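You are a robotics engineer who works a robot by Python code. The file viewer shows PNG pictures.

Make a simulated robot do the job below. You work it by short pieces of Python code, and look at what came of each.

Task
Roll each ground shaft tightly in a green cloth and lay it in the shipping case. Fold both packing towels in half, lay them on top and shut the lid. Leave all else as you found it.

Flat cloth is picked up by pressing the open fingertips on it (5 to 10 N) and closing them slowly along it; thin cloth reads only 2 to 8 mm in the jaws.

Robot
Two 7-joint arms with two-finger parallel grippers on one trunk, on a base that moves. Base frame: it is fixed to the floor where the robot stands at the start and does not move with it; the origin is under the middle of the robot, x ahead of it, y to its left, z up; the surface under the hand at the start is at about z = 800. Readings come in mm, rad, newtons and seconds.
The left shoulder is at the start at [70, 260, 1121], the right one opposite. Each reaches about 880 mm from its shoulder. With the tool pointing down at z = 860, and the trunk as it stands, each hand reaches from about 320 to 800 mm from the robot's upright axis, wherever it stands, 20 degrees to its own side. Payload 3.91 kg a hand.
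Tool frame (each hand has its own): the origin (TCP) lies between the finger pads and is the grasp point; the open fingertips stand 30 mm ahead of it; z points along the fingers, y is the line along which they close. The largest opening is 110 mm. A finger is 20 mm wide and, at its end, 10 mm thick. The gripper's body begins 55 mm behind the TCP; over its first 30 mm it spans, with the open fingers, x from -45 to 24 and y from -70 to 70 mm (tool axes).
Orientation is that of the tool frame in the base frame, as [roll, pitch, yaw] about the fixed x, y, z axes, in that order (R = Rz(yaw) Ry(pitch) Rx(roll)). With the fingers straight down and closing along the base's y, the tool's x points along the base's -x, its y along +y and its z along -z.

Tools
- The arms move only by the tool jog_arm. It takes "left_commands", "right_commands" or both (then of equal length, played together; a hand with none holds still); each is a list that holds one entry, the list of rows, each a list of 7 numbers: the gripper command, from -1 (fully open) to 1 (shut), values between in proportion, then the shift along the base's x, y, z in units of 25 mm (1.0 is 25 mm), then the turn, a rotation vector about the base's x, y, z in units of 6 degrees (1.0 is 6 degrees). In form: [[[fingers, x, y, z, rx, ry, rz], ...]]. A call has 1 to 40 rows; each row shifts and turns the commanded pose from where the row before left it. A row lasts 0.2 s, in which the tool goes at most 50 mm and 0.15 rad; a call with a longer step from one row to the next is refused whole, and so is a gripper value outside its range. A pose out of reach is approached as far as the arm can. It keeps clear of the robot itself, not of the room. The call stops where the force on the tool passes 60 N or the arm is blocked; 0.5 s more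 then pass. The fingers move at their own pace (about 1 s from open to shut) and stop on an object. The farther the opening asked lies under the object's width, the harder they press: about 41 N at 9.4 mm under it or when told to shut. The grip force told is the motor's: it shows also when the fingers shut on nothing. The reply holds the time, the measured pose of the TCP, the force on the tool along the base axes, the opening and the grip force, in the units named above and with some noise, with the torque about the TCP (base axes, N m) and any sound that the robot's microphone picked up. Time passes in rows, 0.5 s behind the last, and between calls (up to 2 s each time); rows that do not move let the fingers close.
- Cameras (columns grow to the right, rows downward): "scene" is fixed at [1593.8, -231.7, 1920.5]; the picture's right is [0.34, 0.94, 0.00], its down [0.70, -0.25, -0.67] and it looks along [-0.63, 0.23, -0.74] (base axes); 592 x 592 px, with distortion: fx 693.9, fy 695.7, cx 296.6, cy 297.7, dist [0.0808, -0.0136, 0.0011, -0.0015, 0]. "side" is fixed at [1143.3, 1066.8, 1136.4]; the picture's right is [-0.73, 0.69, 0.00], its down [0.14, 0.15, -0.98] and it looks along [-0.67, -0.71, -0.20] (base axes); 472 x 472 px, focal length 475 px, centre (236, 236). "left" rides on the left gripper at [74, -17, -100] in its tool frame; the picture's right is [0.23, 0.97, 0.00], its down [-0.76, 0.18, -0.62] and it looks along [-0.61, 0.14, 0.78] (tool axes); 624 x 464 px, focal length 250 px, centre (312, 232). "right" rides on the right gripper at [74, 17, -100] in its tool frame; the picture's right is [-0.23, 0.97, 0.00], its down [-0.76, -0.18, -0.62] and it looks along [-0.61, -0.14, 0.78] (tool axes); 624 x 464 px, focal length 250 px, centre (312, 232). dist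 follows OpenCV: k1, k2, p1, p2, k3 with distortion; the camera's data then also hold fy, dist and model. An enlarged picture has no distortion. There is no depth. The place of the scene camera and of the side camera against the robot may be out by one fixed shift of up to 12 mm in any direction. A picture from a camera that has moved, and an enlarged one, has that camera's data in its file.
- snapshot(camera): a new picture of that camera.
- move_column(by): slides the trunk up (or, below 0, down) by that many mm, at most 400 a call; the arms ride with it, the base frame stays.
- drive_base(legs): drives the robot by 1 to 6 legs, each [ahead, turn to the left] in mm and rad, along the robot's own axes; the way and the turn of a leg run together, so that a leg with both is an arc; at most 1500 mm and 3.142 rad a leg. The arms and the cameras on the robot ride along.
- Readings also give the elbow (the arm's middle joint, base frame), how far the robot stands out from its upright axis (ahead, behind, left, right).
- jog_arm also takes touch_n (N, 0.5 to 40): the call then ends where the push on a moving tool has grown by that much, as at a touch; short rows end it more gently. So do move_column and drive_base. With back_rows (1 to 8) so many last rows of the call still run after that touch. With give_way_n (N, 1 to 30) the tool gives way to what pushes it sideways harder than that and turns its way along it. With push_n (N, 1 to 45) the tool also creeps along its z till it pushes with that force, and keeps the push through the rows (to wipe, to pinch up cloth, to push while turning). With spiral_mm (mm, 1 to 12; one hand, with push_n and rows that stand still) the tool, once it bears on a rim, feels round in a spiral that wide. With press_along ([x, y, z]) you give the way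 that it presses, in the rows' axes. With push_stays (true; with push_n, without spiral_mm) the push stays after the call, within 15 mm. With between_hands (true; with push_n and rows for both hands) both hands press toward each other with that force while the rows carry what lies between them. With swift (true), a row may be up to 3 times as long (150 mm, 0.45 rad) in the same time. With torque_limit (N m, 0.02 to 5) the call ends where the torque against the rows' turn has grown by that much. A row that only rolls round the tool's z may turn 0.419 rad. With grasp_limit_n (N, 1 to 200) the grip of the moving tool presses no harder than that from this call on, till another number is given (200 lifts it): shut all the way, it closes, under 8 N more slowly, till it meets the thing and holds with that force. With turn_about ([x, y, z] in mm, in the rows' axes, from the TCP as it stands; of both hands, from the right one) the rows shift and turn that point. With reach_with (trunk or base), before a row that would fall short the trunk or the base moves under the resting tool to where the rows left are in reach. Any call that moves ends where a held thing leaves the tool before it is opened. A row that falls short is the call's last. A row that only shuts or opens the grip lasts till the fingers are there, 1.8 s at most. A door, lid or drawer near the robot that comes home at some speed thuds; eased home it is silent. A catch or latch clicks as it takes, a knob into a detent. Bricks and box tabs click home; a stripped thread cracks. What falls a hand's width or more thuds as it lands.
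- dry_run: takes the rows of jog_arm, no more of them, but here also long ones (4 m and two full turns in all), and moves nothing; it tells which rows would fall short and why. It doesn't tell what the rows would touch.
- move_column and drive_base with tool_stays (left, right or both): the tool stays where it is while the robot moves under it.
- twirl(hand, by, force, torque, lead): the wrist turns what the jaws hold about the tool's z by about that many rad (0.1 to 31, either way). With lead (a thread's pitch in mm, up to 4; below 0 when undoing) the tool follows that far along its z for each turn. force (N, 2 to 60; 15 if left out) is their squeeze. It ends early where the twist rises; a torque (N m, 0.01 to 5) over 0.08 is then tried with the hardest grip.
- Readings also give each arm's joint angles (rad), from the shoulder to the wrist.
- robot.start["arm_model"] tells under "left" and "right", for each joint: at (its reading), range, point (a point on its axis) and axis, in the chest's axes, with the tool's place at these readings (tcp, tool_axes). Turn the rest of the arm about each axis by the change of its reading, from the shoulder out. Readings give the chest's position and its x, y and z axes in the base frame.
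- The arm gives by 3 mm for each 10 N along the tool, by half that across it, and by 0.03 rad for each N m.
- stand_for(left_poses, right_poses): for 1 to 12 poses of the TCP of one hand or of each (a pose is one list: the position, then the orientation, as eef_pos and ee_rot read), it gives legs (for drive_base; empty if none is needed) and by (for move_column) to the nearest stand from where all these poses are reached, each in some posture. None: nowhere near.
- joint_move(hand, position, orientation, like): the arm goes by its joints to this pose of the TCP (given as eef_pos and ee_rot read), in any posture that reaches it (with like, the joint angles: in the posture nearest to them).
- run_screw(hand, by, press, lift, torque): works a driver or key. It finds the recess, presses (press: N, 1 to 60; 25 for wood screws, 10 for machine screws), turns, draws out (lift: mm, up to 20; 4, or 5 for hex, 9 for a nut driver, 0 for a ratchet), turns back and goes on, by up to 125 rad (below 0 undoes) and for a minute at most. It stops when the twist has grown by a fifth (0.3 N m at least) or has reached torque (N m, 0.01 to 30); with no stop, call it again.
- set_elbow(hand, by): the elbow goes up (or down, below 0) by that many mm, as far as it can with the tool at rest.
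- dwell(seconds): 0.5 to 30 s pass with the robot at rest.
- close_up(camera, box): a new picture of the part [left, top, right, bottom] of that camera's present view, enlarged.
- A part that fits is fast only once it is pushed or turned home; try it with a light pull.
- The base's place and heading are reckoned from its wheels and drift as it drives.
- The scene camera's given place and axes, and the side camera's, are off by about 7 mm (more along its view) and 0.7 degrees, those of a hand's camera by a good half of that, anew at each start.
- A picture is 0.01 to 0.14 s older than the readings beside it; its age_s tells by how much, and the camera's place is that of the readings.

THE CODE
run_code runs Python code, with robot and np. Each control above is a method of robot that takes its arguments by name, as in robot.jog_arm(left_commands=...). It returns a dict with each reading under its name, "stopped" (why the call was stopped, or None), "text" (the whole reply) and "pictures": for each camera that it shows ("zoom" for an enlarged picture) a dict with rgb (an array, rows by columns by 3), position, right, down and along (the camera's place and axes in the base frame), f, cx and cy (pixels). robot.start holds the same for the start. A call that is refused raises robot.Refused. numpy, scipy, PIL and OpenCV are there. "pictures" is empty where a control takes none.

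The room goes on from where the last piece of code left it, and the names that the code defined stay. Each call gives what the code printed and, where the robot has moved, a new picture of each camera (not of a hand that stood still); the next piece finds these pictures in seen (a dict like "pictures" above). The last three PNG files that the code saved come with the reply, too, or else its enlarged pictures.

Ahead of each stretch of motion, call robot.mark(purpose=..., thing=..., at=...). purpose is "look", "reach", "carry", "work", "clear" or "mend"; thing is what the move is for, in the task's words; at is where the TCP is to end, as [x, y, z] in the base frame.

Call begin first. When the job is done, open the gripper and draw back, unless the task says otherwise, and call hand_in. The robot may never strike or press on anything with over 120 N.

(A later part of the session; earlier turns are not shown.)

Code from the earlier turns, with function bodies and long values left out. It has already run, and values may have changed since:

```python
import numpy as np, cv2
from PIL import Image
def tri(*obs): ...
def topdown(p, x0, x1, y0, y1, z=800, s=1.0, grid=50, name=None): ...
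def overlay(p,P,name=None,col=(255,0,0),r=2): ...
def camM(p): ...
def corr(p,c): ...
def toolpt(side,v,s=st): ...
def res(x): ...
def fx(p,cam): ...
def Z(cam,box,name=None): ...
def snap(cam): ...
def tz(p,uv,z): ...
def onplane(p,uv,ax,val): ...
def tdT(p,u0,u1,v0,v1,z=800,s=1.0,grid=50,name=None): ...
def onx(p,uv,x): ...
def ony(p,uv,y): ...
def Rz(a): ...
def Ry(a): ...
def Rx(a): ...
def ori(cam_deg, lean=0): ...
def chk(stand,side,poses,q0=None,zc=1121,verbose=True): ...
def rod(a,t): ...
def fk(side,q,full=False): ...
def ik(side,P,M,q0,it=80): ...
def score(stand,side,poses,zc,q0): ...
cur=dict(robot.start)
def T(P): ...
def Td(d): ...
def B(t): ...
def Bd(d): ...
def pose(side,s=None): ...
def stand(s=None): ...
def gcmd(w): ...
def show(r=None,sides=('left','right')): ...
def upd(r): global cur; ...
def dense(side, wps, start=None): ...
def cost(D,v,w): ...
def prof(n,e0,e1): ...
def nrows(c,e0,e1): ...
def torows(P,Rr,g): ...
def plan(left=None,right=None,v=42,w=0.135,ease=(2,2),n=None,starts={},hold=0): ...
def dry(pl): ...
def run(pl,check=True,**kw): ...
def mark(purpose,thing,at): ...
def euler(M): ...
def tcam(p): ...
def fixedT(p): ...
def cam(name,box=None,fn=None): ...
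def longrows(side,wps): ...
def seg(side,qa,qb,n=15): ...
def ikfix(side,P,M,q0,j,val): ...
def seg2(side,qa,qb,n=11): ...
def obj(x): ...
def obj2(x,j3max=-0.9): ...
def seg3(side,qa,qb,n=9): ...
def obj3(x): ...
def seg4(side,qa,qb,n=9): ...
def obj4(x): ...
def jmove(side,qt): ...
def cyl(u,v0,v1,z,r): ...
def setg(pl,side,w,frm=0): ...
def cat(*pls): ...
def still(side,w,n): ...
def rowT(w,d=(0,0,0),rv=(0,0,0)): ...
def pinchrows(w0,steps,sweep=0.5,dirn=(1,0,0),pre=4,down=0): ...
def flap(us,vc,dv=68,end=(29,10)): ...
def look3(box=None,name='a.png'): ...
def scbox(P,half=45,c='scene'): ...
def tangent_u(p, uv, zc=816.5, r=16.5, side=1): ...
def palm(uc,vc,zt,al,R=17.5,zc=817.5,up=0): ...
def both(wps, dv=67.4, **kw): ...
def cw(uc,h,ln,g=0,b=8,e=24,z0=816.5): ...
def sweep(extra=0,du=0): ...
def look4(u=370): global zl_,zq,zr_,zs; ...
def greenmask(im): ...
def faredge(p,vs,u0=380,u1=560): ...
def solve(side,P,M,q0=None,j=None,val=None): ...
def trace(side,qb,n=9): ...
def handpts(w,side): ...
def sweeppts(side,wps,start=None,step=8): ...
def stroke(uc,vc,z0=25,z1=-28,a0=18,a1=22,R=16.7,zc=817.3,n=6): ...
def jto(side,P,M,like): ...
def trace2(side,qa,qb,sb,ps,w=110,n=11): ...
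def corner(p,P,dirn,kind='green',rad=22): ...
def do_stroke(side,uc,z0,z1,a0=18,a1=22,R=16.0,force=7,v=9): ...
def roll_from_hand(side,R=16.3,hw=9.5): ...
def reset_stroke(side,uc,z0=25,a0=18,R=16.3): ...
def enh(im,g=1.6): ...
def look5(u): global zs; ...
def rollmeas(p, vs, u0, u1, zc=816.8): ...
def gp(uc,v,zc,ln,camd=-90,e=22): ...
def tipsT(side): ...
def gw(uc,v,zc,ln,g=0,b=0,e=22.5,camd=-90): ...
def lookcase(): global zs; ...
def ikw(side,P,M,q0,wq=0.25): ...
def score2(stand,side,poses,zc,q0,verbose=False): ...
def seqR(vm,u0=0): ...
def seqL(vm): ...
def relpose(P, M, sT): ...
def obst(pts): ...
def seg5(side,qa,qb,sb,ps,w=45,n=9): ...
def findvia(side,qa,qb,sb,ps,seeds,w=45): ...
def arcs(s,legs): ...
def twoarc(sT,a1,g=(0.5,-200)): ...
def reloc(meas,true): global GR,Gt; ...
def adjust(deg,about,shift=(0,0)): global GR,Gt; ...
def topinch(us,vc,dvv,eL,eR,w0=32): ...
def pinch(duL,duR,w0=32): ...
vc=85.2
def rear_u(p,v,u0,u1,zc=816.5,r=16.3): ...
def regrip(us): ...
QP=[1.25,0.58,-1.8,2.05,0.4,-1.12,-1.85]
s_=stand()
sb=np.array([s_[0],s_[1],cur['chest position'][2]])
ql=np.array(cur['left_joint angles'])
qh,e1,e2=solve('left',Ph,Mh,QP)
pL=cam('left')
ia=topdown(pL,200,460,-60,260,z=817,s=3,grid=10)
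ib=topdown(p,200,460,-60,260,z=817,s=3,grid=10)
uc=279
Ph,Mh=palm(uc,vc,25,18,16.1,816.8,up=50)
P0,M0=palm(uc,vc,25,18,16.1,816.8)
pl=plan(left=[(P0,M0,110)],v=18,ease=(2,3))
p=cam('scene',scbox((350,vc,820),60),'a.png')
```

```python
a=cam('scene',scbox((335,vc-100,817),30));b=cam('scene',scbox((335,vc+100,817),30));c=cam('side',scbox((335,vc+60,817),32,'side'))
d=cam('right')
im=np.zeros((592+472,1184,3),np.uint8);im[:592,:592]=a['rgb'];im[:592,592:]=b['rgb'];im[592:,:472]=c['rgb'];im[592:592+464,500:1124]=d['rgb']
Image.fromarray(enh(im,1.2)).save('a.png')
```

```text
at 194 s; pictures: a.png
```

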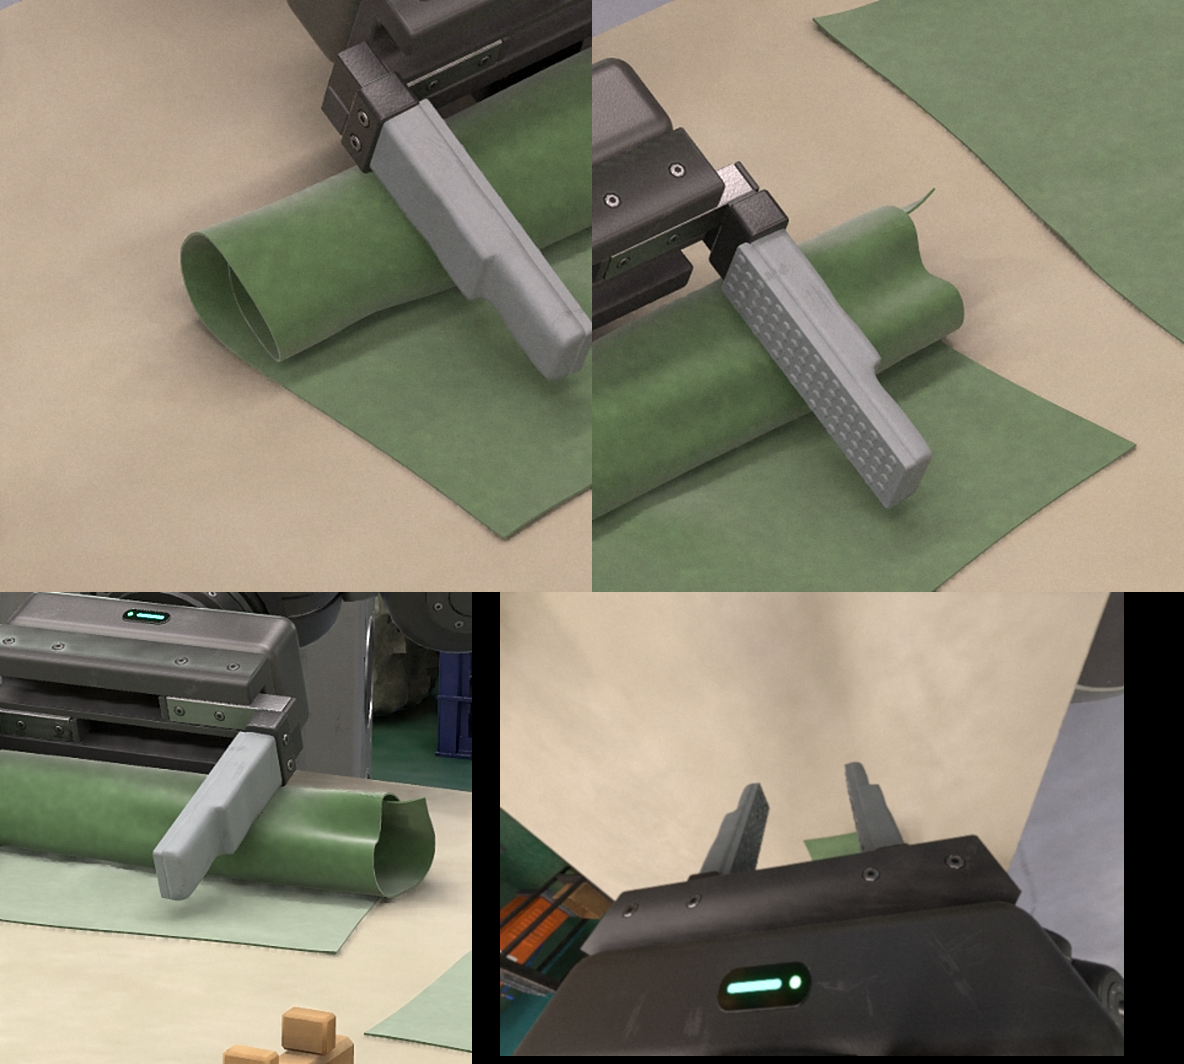

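```python
uc=330.5
r=reset_stroke('left',uc,R=16.6)
pL=cam('left')
ia=topdown(pL,280,450,-60,260,z=817,s=3,grid=10)
b=cam('scene',scbox((340,vc,820),55))
im=np.zeros((max(ia.shape[0],592),ia.shape[1]+592,3),np.uint8);im[:ia.shape[0],:ia.shape[1]]=ia;im[:592,ia.shape[1]:]=b['rgb']
Image.fromarray(im).save('a.png')
```

```text
dry: 6 rows; every row is in reach
t 195.2 stopped: None stand [-259.3 -185.    19.7] chest z 1125.7
  left [314.   85.7 848.4] x [ 0.31 -0.    0.95] z [ 0.95  0.   -0.31] w 108.5 gf 0.1 F [ 0.  -0.2  2.4] Mo [-0.15 -0.    0.  ] q [ 1.03  0.49 -1.64  1.84  0.46 -0.98 -2.09]
  extra {"left joints allow a turn about the tool's z of": [1.745, -4.014], 'stops so far': 1}
at 195 s; pictures: scene, left, side, a.png
```

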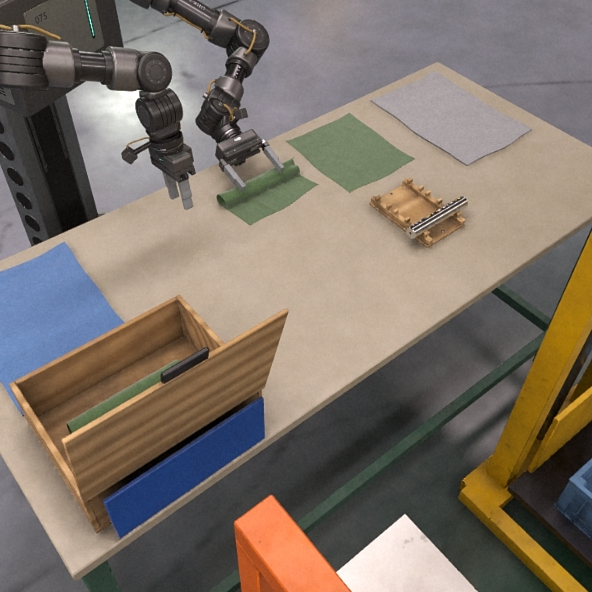

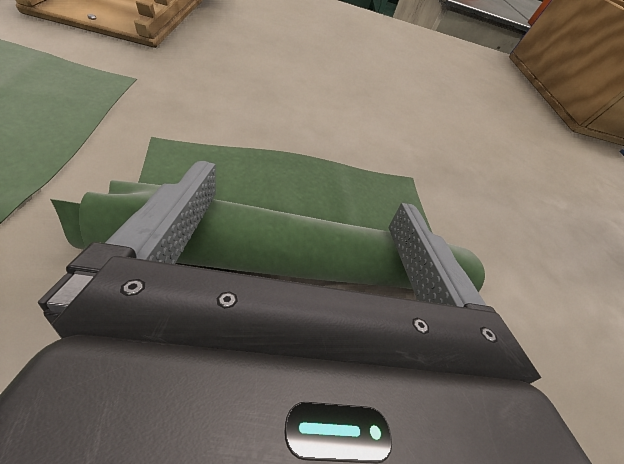

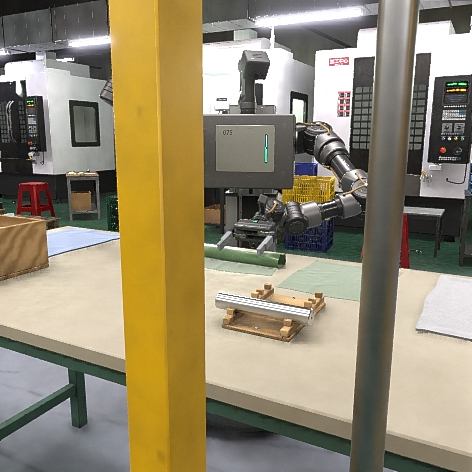

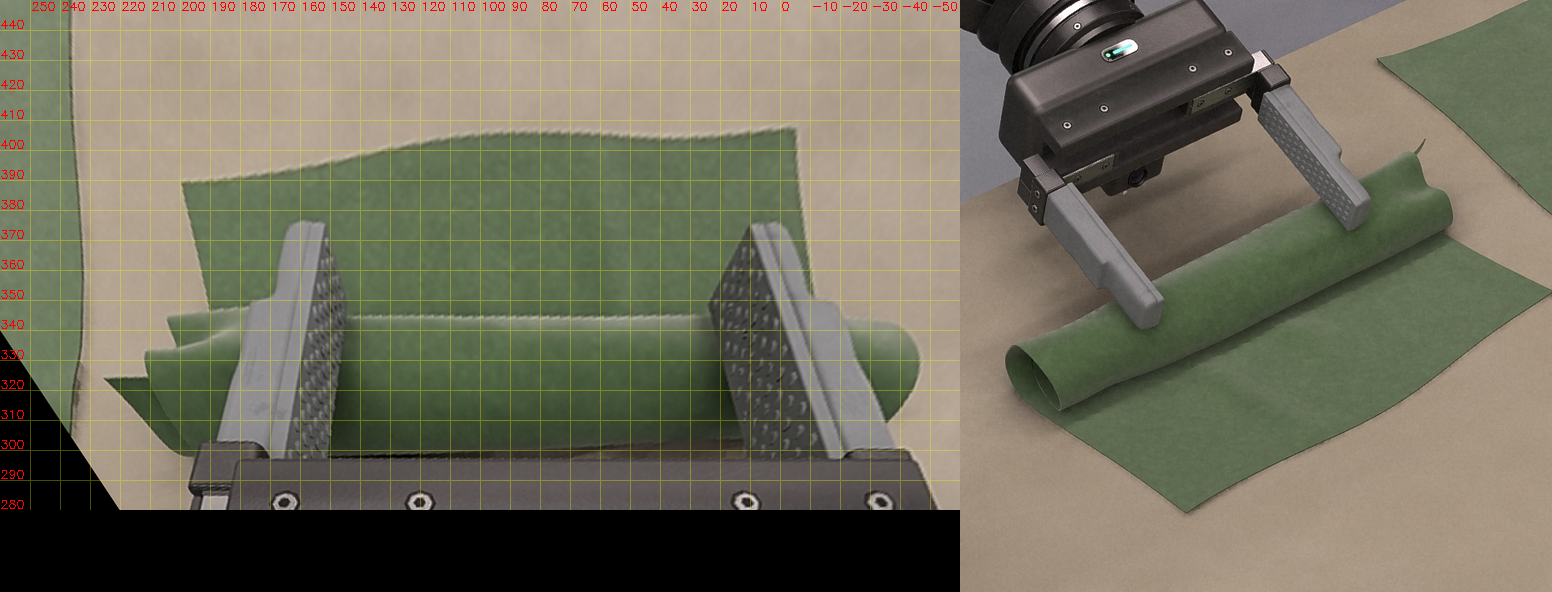

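```python
ue=do_stroke('left',324,19,-27,force=8)
print(roll_from_hand('left',R=16.5))
def ends(u,fn='a.png'):
    a=cam('scene',scbox((u,vc-85,817),34));b=cam('scene',scbox((u,vc+85,817),34));c=cam('side',scbox((u,vc+40,817),40,'side'))
    im=np.zeros((592,1184+472,3),np.uint8);im[:592,:592]=a['rgb'];im[:592,592:1184]=b['rgb'];im[:472,1184:]=c['rgb']
    Image.fromarray(enh(im,1.2)).save(fn); return a,b,c
_=ends(372)
```

```text
dry: 16 rows; every row is in reach
t 198.7 stopped: None stand [-259.3 -185.    19.7] chest z 1125.7
  left [406.2  85.8 831. ] x [0.37 0.   0.93] z [ 0.93 -0.   -0.37] w 108.5 gf 0.0 F [0.3 0.5 5. ] Mo [-0.24  0.15 -0.02] q [ 1.06  0.33 -1.47  1.46  0.05 -0.8  -1.85]
  extra {"left joints allow a turn about the tool's z of": [2.269, -2.967], 'stops so far': 1}
model end [405.9  85.2 830.6] roll at 371.1
(np.float64(372.09454610854146), np.float64(-26.28886224120597))
at 199 s; pictures: scene, left, side, a.png
```

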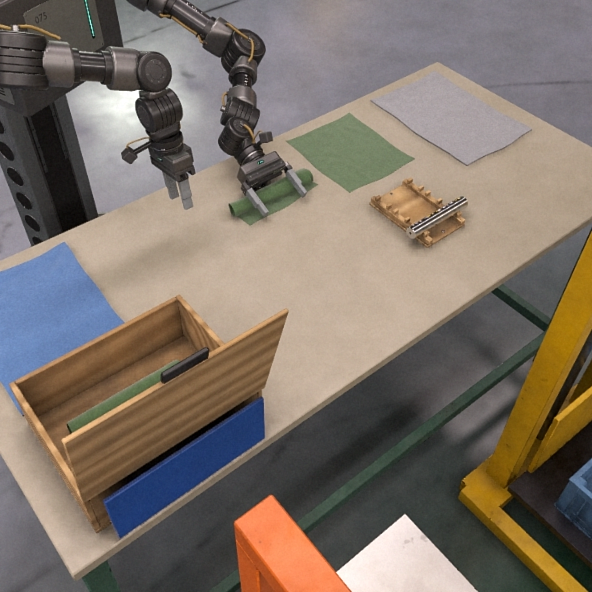

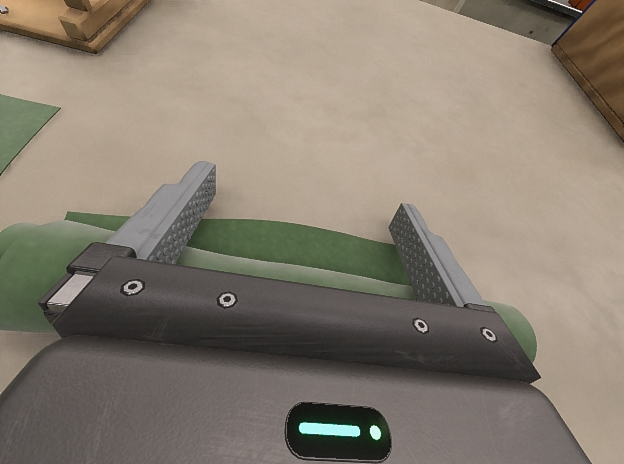

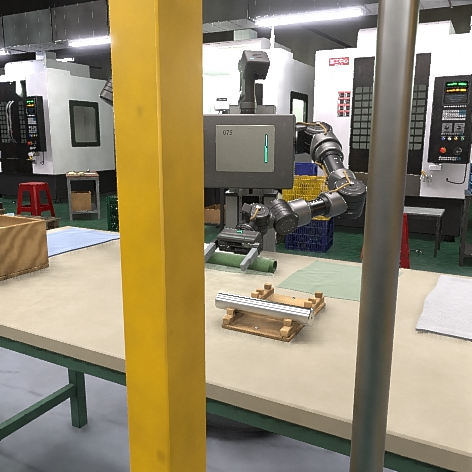

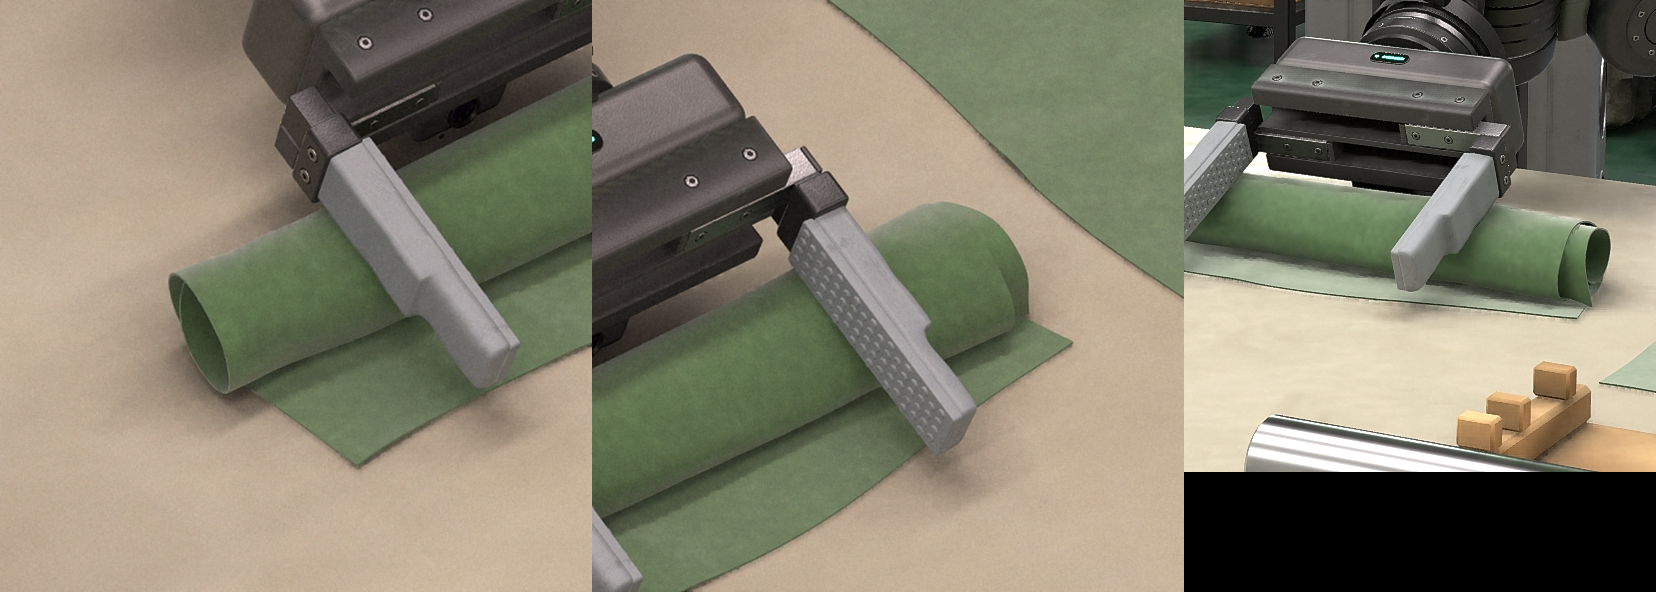

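```python
uc=371
r=reset_stroke('left',uc,R=16.8)
pL=cam('left')
ia=topdown(pL,320,450,-60,260,z=817,s=4,grid=10)
b=cam('scene',scbox((380,vc,820),52))
ib=topdown(b,320,450,-60,260,z=817,s=4,grid=10)
Image.fromarray(np.vstack([ia,ib])).save('a.png')
Image.fromarray(b['rgb']).save('b.png')
print(pL['position'],b['position'])
```

```text
dry: 6 rows; every row is in reach
t 200.3 stopped: None stand [-259.3 -185.    19.7] chest z 1125.7
  left [355.6  85.1 849.1] x [ 0.31 -0.01  0.95] z [ 0.95  0.   -0.31] w 108.5 gf 0.0 F [0.  0.  1.8] Mo [-0.13  0.    0.  ] q [ 1.06  0.43 -1.58  1.69  0.3  -0.91 -1.98]
  extra {"left joints allow a turn about the tool's z of": [2.094, -3.316], 'stops so far': 1}
[283.34687522 100.09367147 950.98280787] [1443.31534999 -725.519665   1918.45583801]
at 200 s; pictures: scene, left, side, a.png, b.png
```

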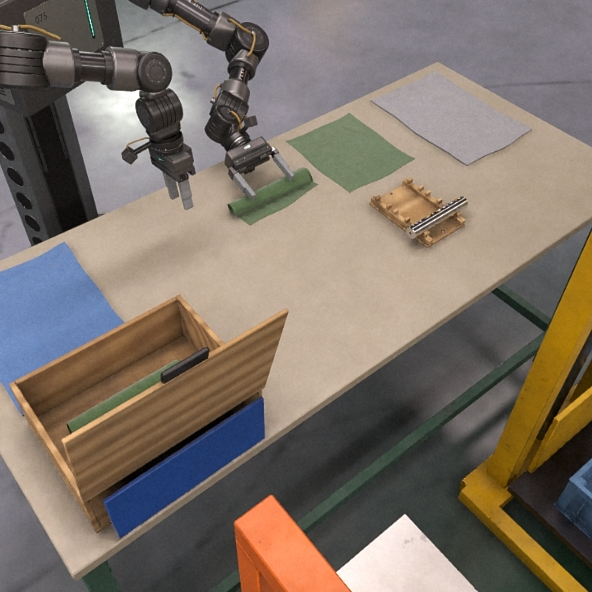

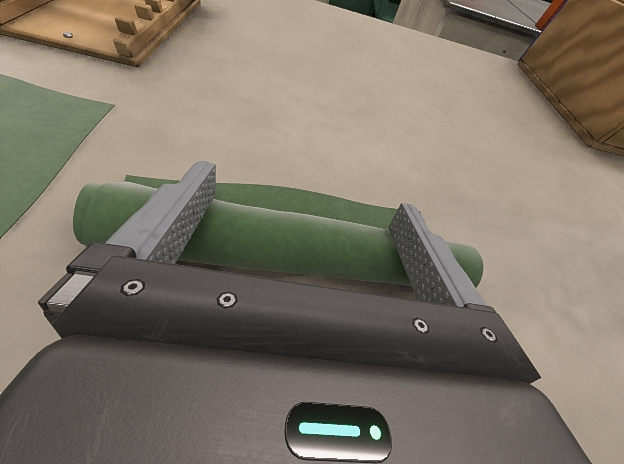

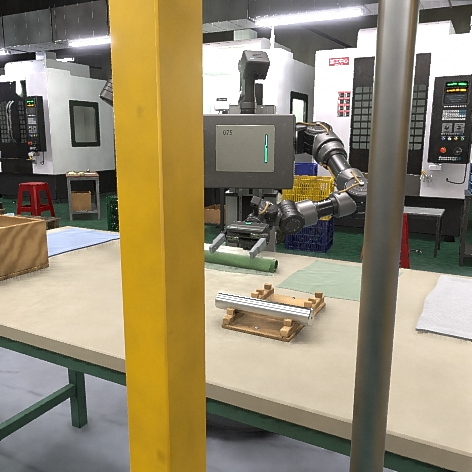

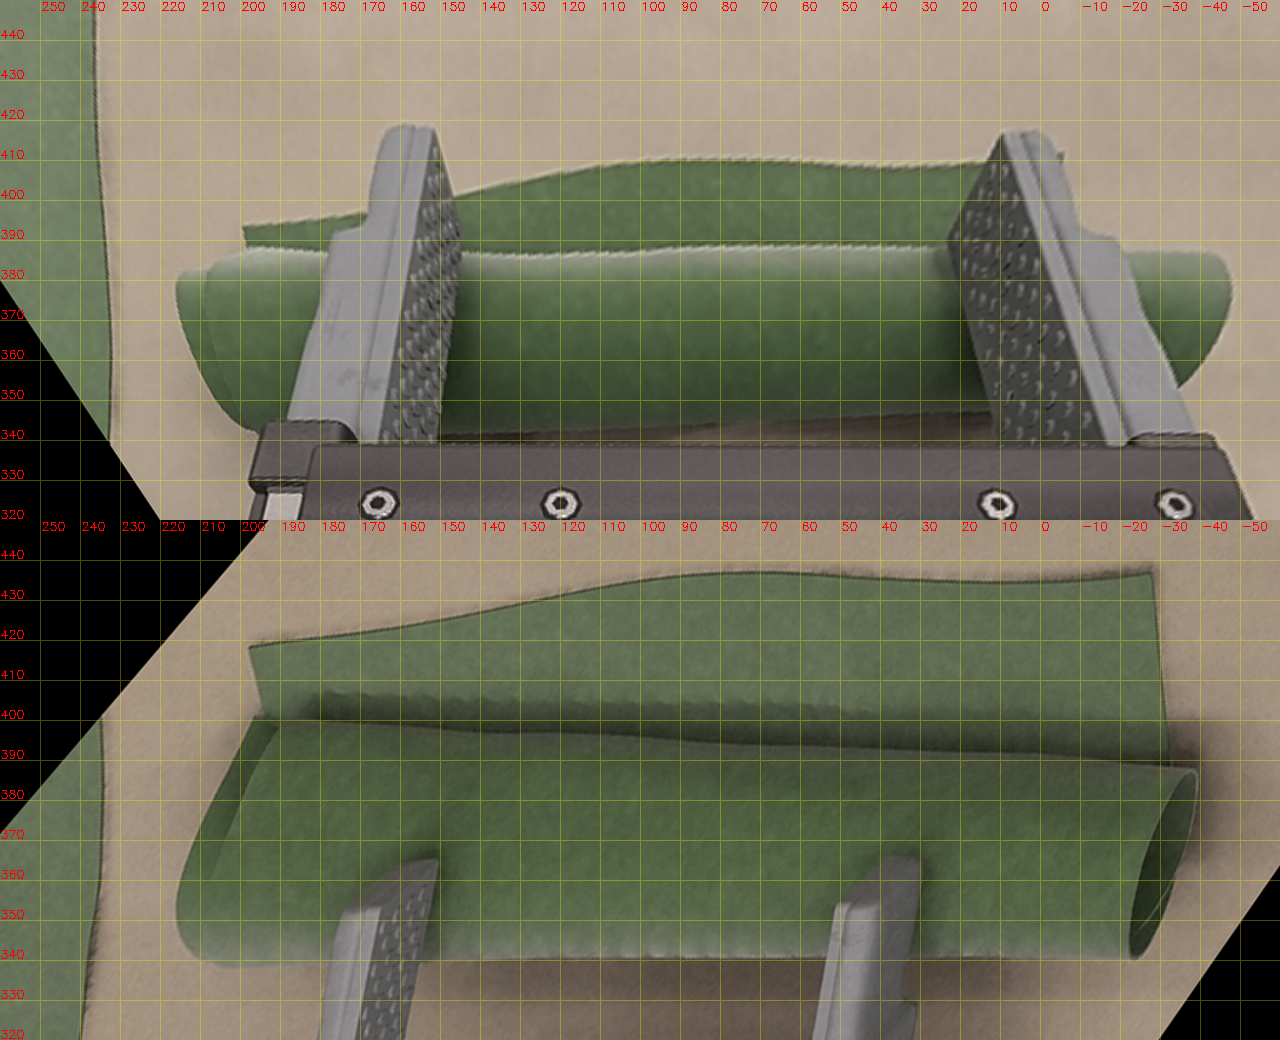

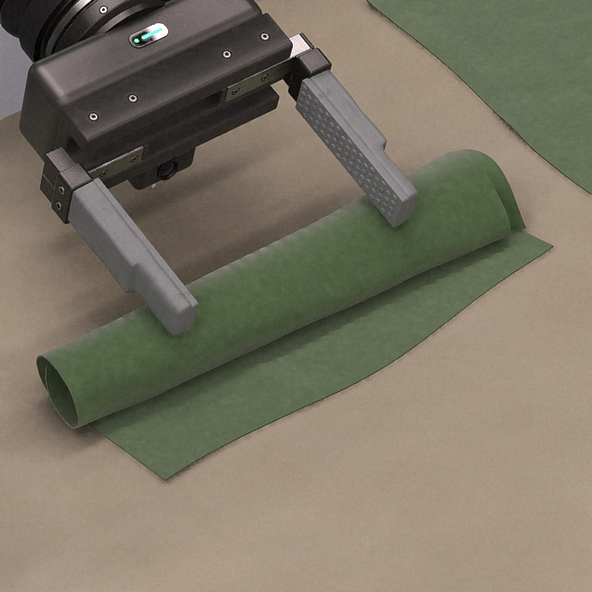

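```python
ue=do_stroke('left',368,22,-27,force=8)
uc,zt=roll_from_hand('left',R=16.7);print(uc,zt)
_=ends(418,'b.png')
uc=uc-1.5
r=reset_stroke('left',uc,R=16.9)
def rolllook(uc,fn='a.png',hand='left'):
    pL=cam(hand)
    ia=topdown(pL,uc-50,uc+60,vc-145,vc+155,z=817,s=4,grid=10)
    b=cam('scene',scbox((uc,vc,820),52))
    ib=topdown(b,uc-50,uc+60,vc-145,vc+155,z=817,s=4,grid=10)
    x=np.vstack([ia,ib]);im=np.zeros((x.shape[0],x.shape[1]+592,3),np.uint8);im[:,:x.shape[1]]=x;im[:592,x.shape[1]:]=b['rgb']
    Image.fromarray(im).save(fn)
rolllook(420)
```

```text
dry: 17 rows; every row is in reach
t 204.0 stopped: None stand [-259.3 -185.    19.7] chest z 1125.7
  left [453.   86.  831.5] x [ 0.37 -0.    0.93] z [ 0.93  0.01 -0.37] w 108.5 gf 0.0 F [0.7 0.1 6. ] Mo [-0.43  0.17  0.05] q [ 1.1   0.22 -1.45  1.23  0.   -0.68 -1.83]
  extra {"left joints allow a turn about the tool's z of": [2.269, -2.793], 'stops so far': 1}
model end [452.9  85.2 830.6] roll at 418.1
419.01922790207686 -26.072446547028196
dry: 6 rows; every row is in reach
t 205.6 stopped: None stand [-259.3 -185.    19.7] chest z 1125.7
  left [402.1  84.4 849.9] x [ 0.31 -0.01  0.95] z [ 0.95 -0.   -0.31] w 108.5 gf 0.0 F [0.2 0.5 2.8] Mo [-0.19 -0.06  0.01] q [ 1.08  0.35 -1.52  1.5   0.17 -0.81 -1.9 ]
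  extra {"left joints allow a turn about the tool's z of": [2.269, -3.142], 'stops so far': 1}
at 206 s; pictures: scene, left, side, b.png, a.png
```

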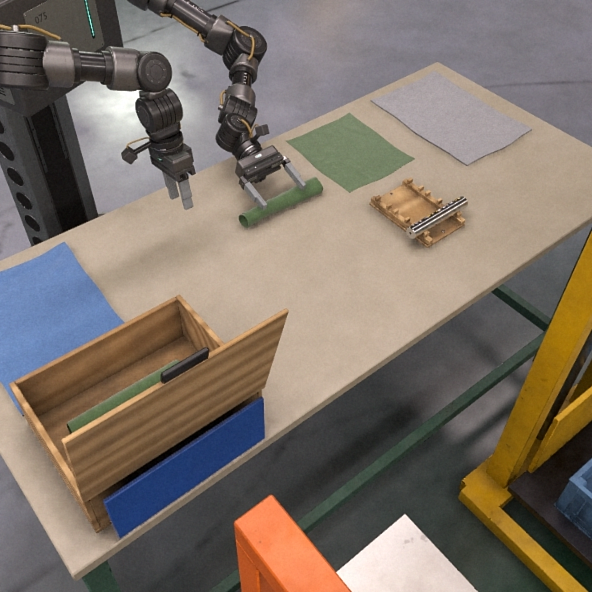

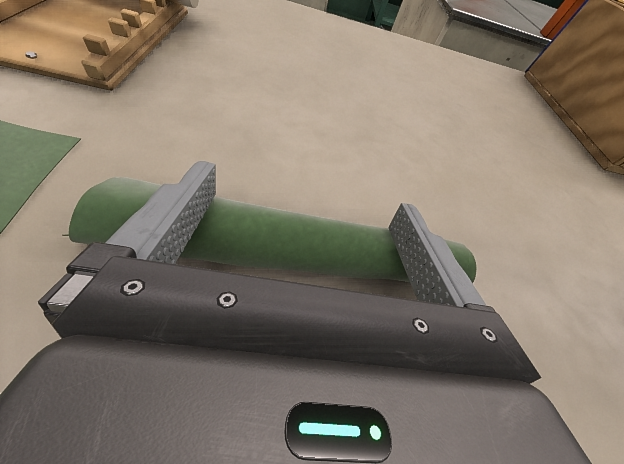

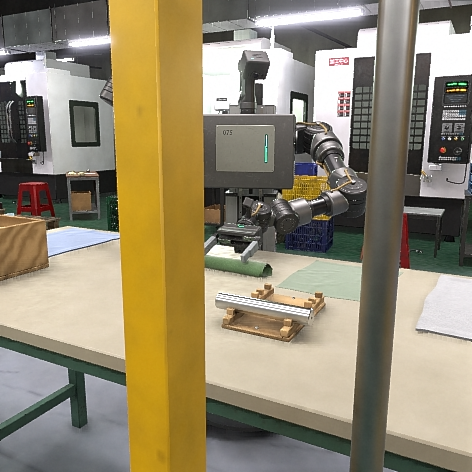

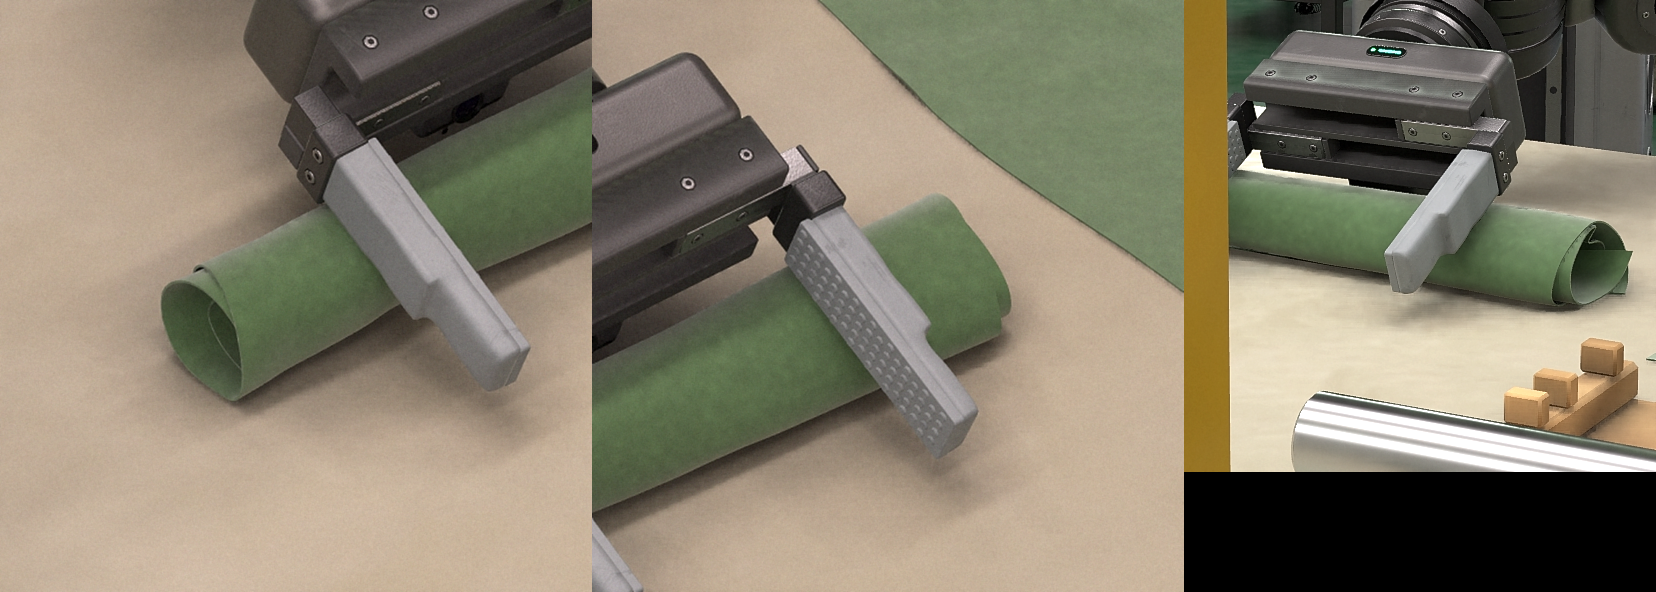

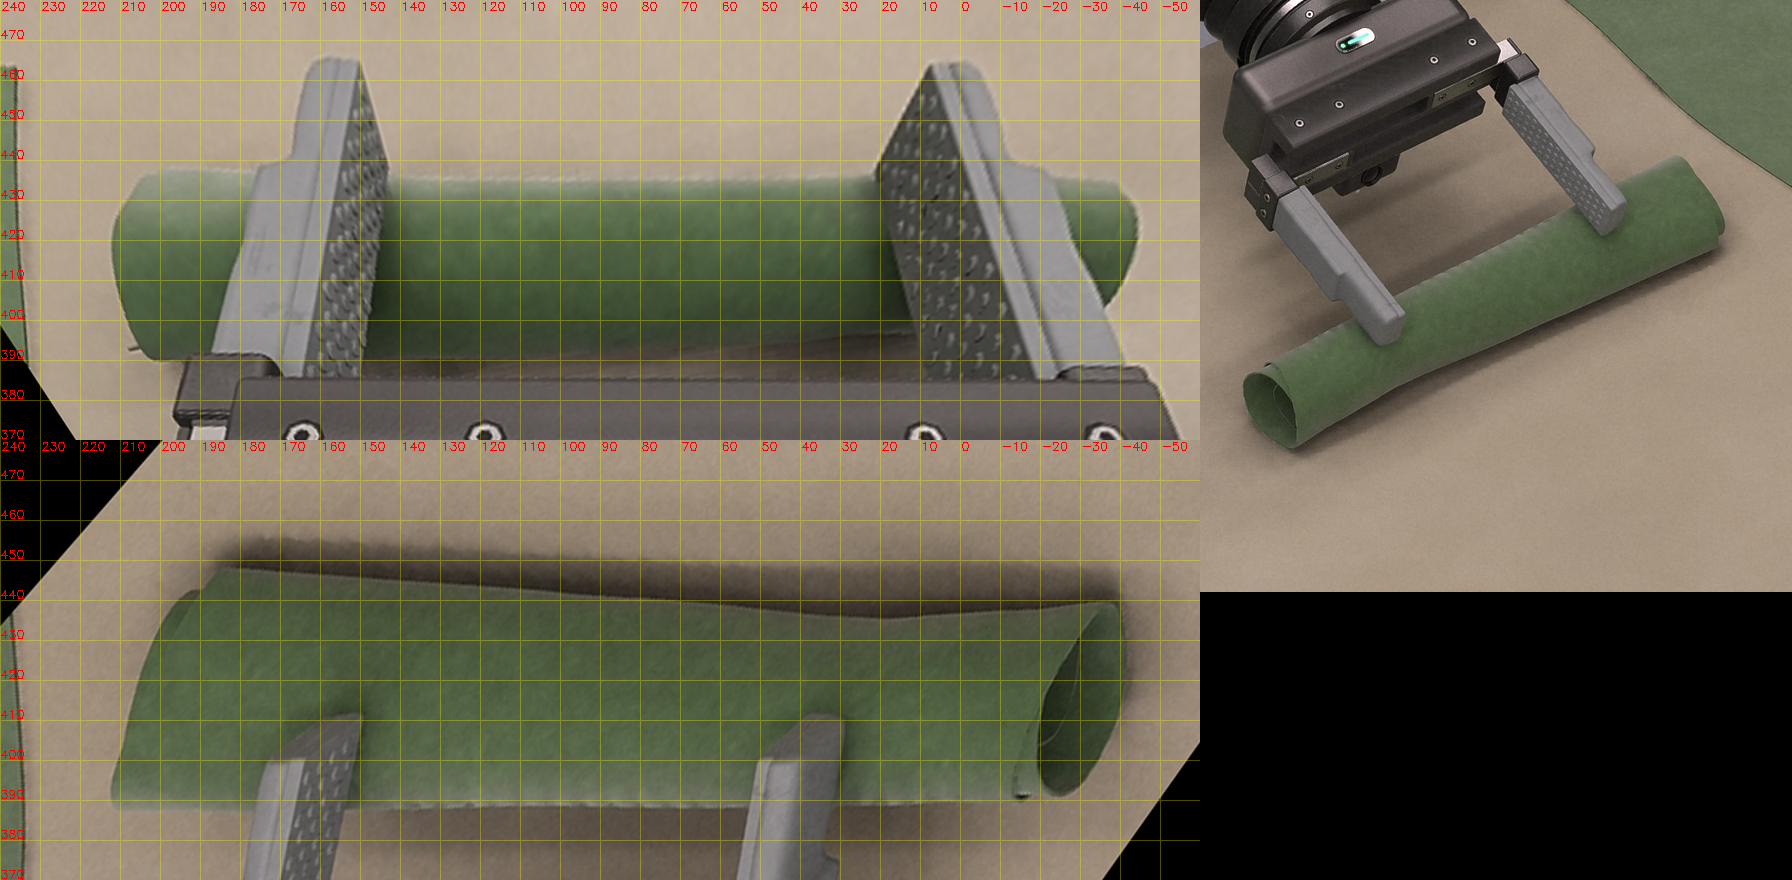

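```python
ue=do_stroke('left',414.5,22,-27,force=8)
uc,zt=roll_from_hand('left',R=16.7);print(uc,zt)
_=ends(465,'b.png')
```

```text
dry: 17 rows; every row is in reach
t 209.4 stopped: None stand [-259.3 -185.    19.7] chest z 1125.7
  left [500.2  84.7 831.1] x [0.37 0.   0.93] z [ 0.93 -0.   -0.37] w 108.5 gf 0.0 F [0.9 0.8 5.8] Mo [-0.4   0.22  0.  ] q [ 1.14  0.09 -1.43  0.92 -0.04 -0.52 -1.82]
  extra {"left joints allow a turn about the tool's z of": [2.269, -2.793], 'stops so far': 1}
model end [499.4  85.2 830.6] roll at 464.6
465.3650692371905 -26.957792577879236
at 209 s; pictures: scene, left, side, b.png
```

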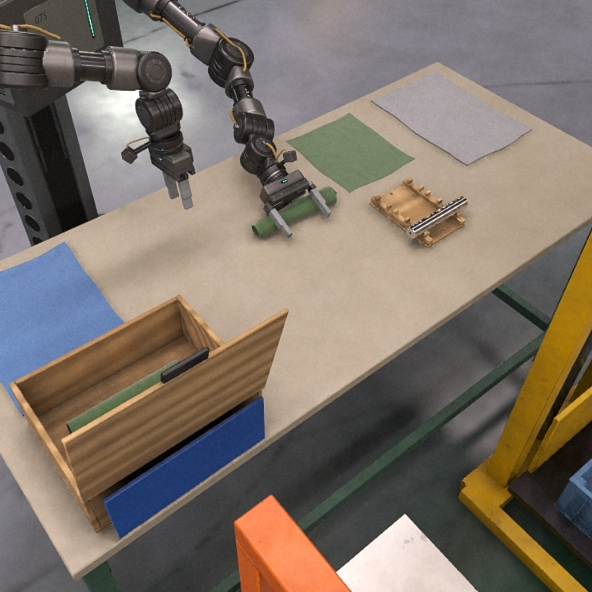

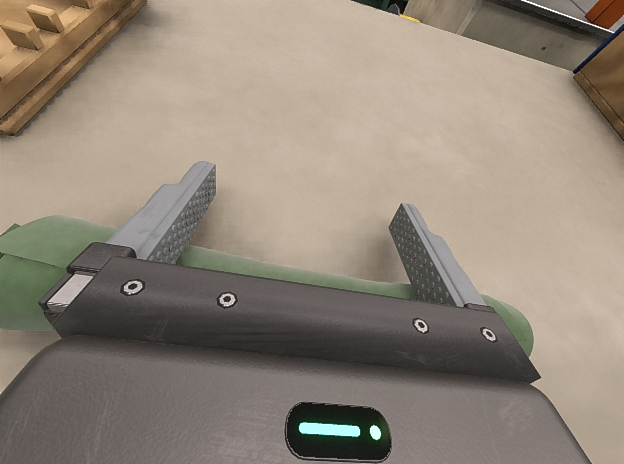

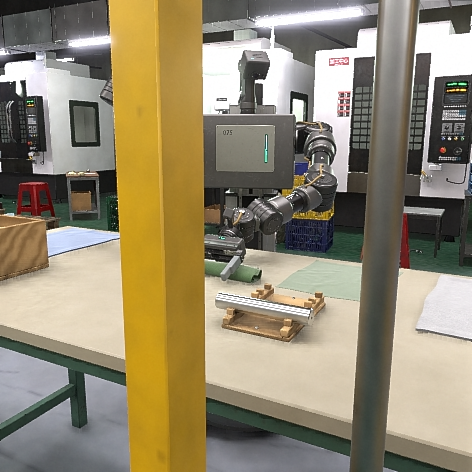

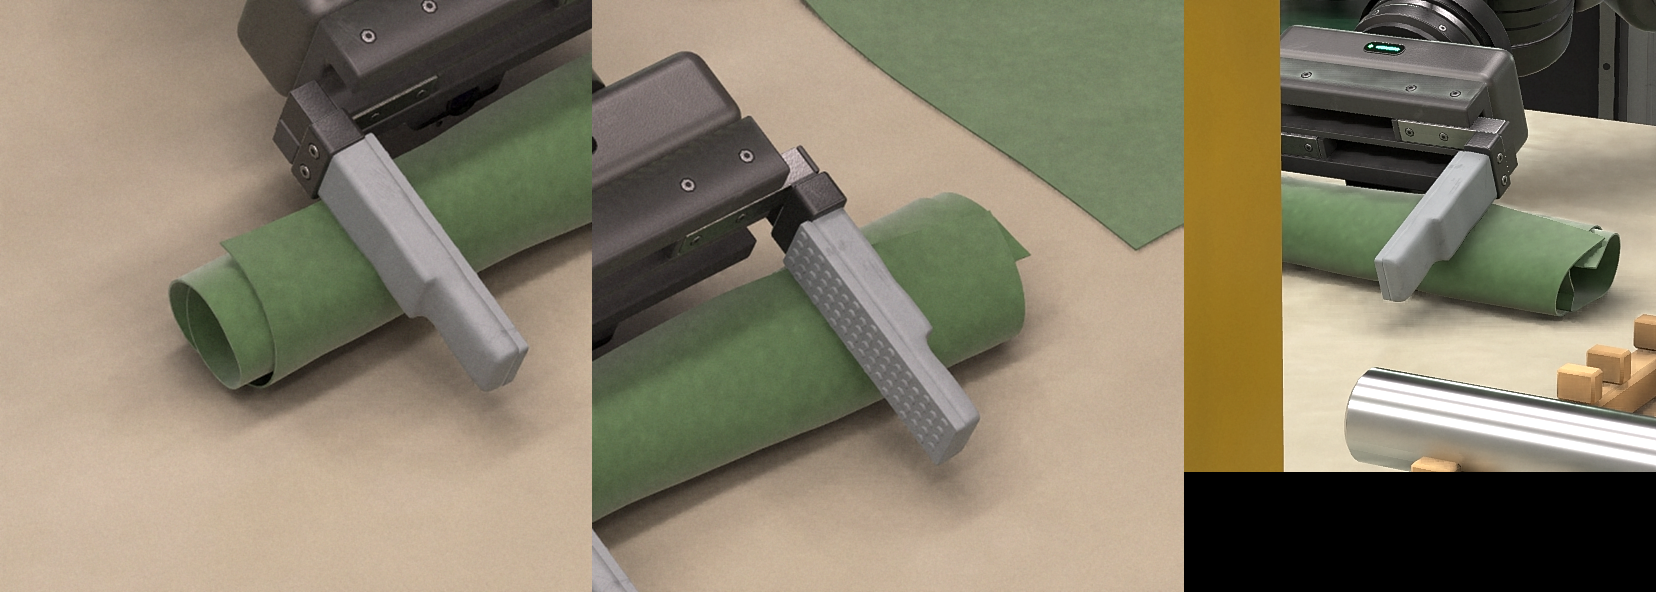

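```python
uc=462
r=reset_stroke('left',uc,R=17.1)
mark('reach','rolled shaft',pose('left')[0])
r=upd(robot.drive_base(legs=[[180,0]],tool_stays='left'));show(r)
rolllook(465)
```

```text
dry: 6 rows; every row is in reach
t 210.9 stopped: None stand [-259.3 -185.    19.7] chest z 1125.7
  left [446.3  85.6 850.5] x [ 0.31 -0.01  0.95] z [ 0.95  0.   -0.31] w 108.5 gf 0.1 F [0.6 0.4 3. ] Mo [-0.17 -0.04  0.01] q [ 1.11  0.26 -1.49  1.3   0.1  -0.71 -1.87]
  extra {"left joints allow a turn about the tool's z of": [2.269, -2.967], 'stops so far': 1}
t 215.1 stopped: None stand [ -83.  -120.5   19.9] chest z 1125.7
  left [451.1  87.5 849.6] x [ 0.31 -0.    0.95] z [ 0.95  0.   -0.31] w 108.5 gf 0.1 F [ 0.5 -0.4  3.8] Mo [-0.25 -0.07  0.02] q [ 1.09  0.34 -1.91  1.92  0.98 -1.15 -2.39]
  right [536.1 -96.1 934.8] x [-0. -1.  0.] z [ 0.18 -0.   -0.98] w 50.9 gf 0.0 F [-0.   0.2  0.1] Mo [-0.01 -0.01 -0.01] q [ 2.    0.32 -2.08  1.63 -1.19  0.21  1.62]
  extra {'stops so far': 1}
at 215 s; pictures: scene, right, left, side, a.png
```

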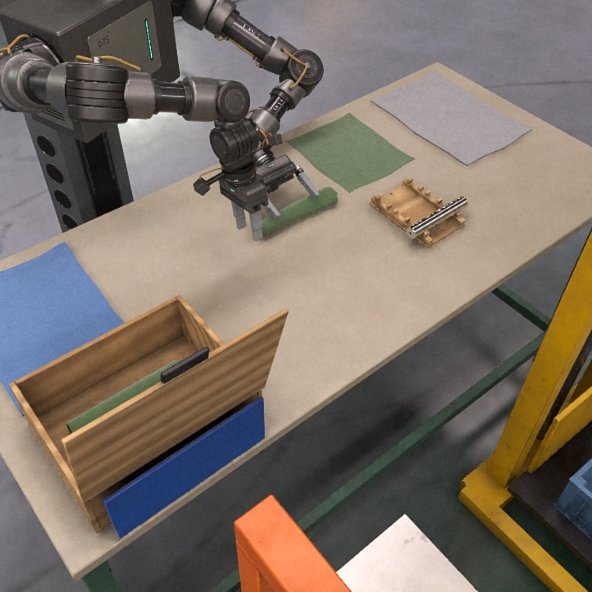

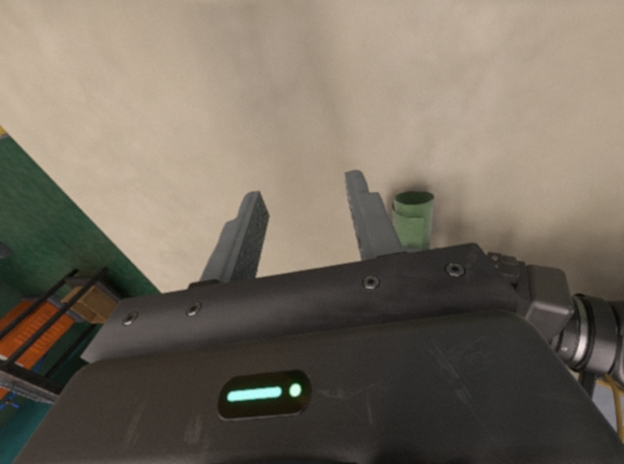

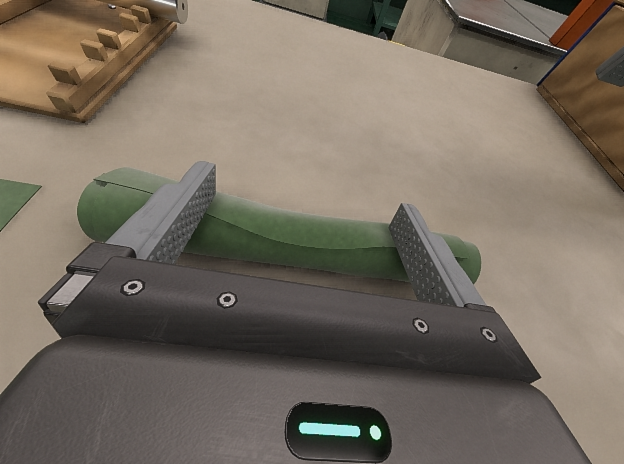

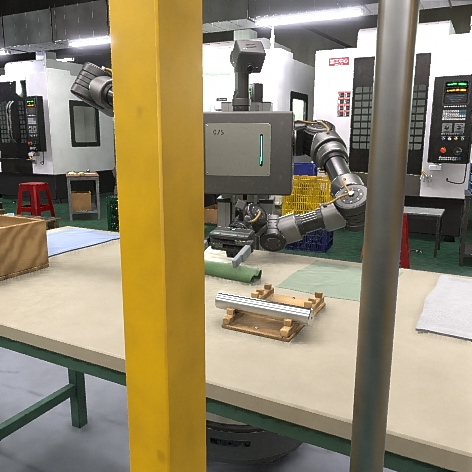

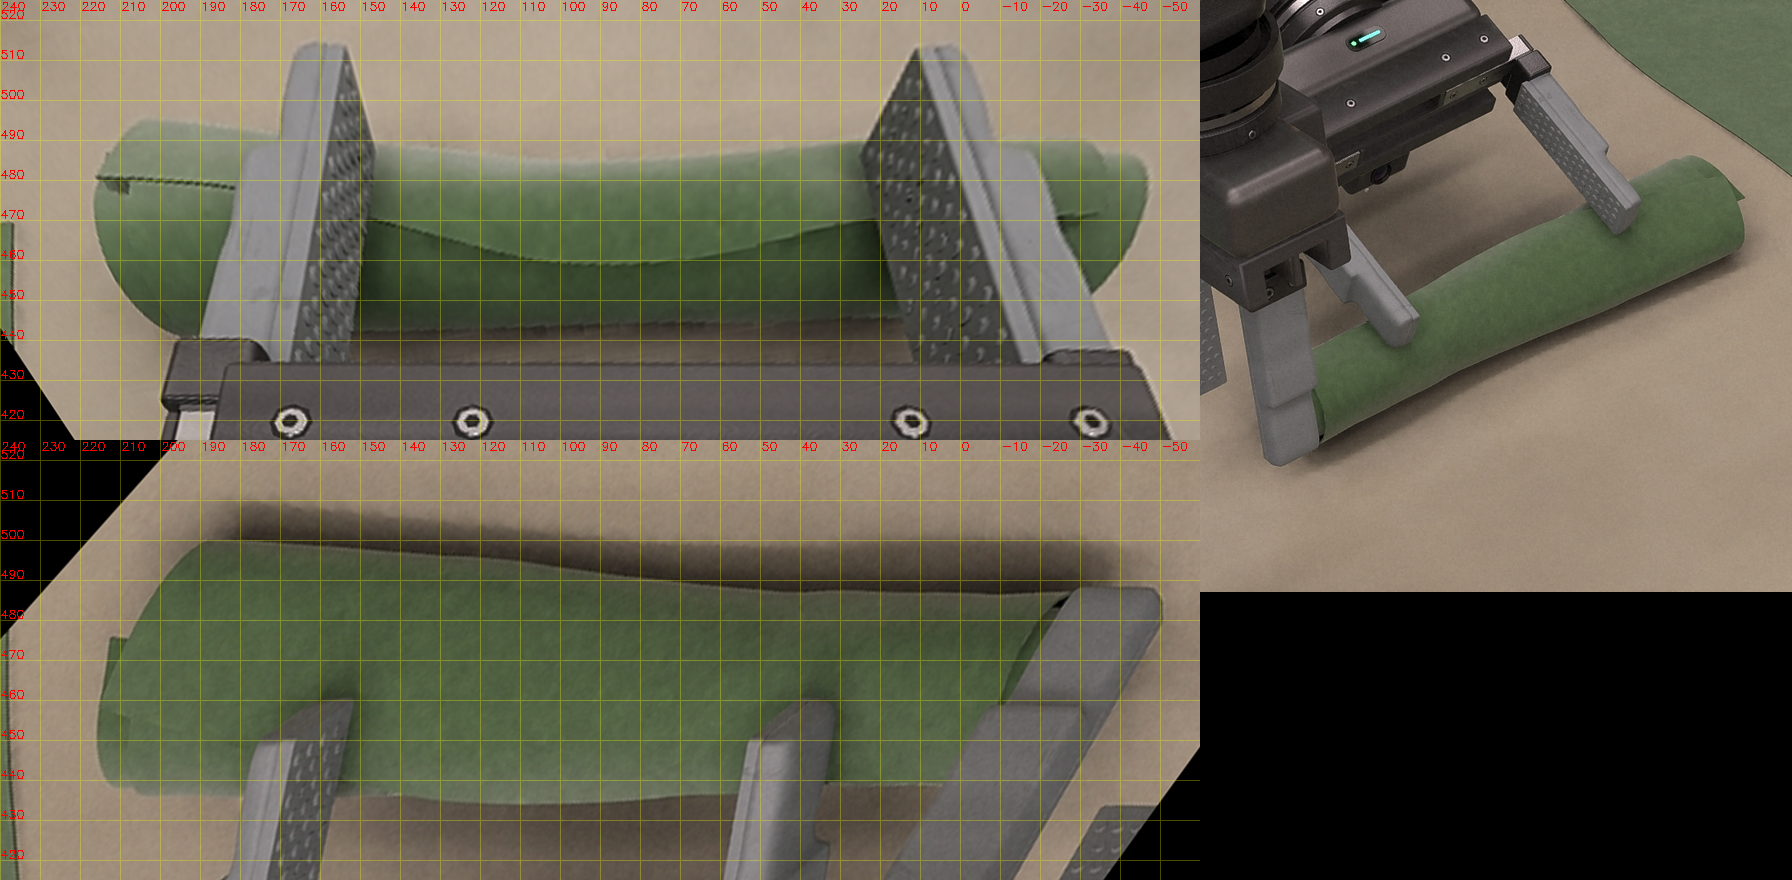

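```python
ue=do_stroke('left',463.5,22,-25,force=8)
uc,zt=roll_from_hand('left',R=16.7);print(uc,zt)
a,b,c=ends(515,'b.png')
d=cam('right',[300,100,540,280],'a.png')
```

```text
dry: 16 rows; every row is in reach
t 218.7 stopped: None stand [ -83.1 -120.6   19.9] chest z 1125.7
  left [544.6  87.1 833. ] x [0.37 0.01 0.93] z [ 0.93  0.   -0.37] w 108.5 gf 0.0 F [0.5 0.9 5.4] Mo [-0.38  0.16 -0.03] q [ 1.02  0.27 -1.52  1.6   0.21 -0.98 -1.96]
  extra {"left joints allow a turn about the tool's z of": [2.618, -2.443], 'stops so far': 1}
model end [544.5  85.2 831.3] roll at 511.6
514.0440780486787 -22.457631184586322
at 219 s; pictures: scene, left, side, b.png, a.png
```

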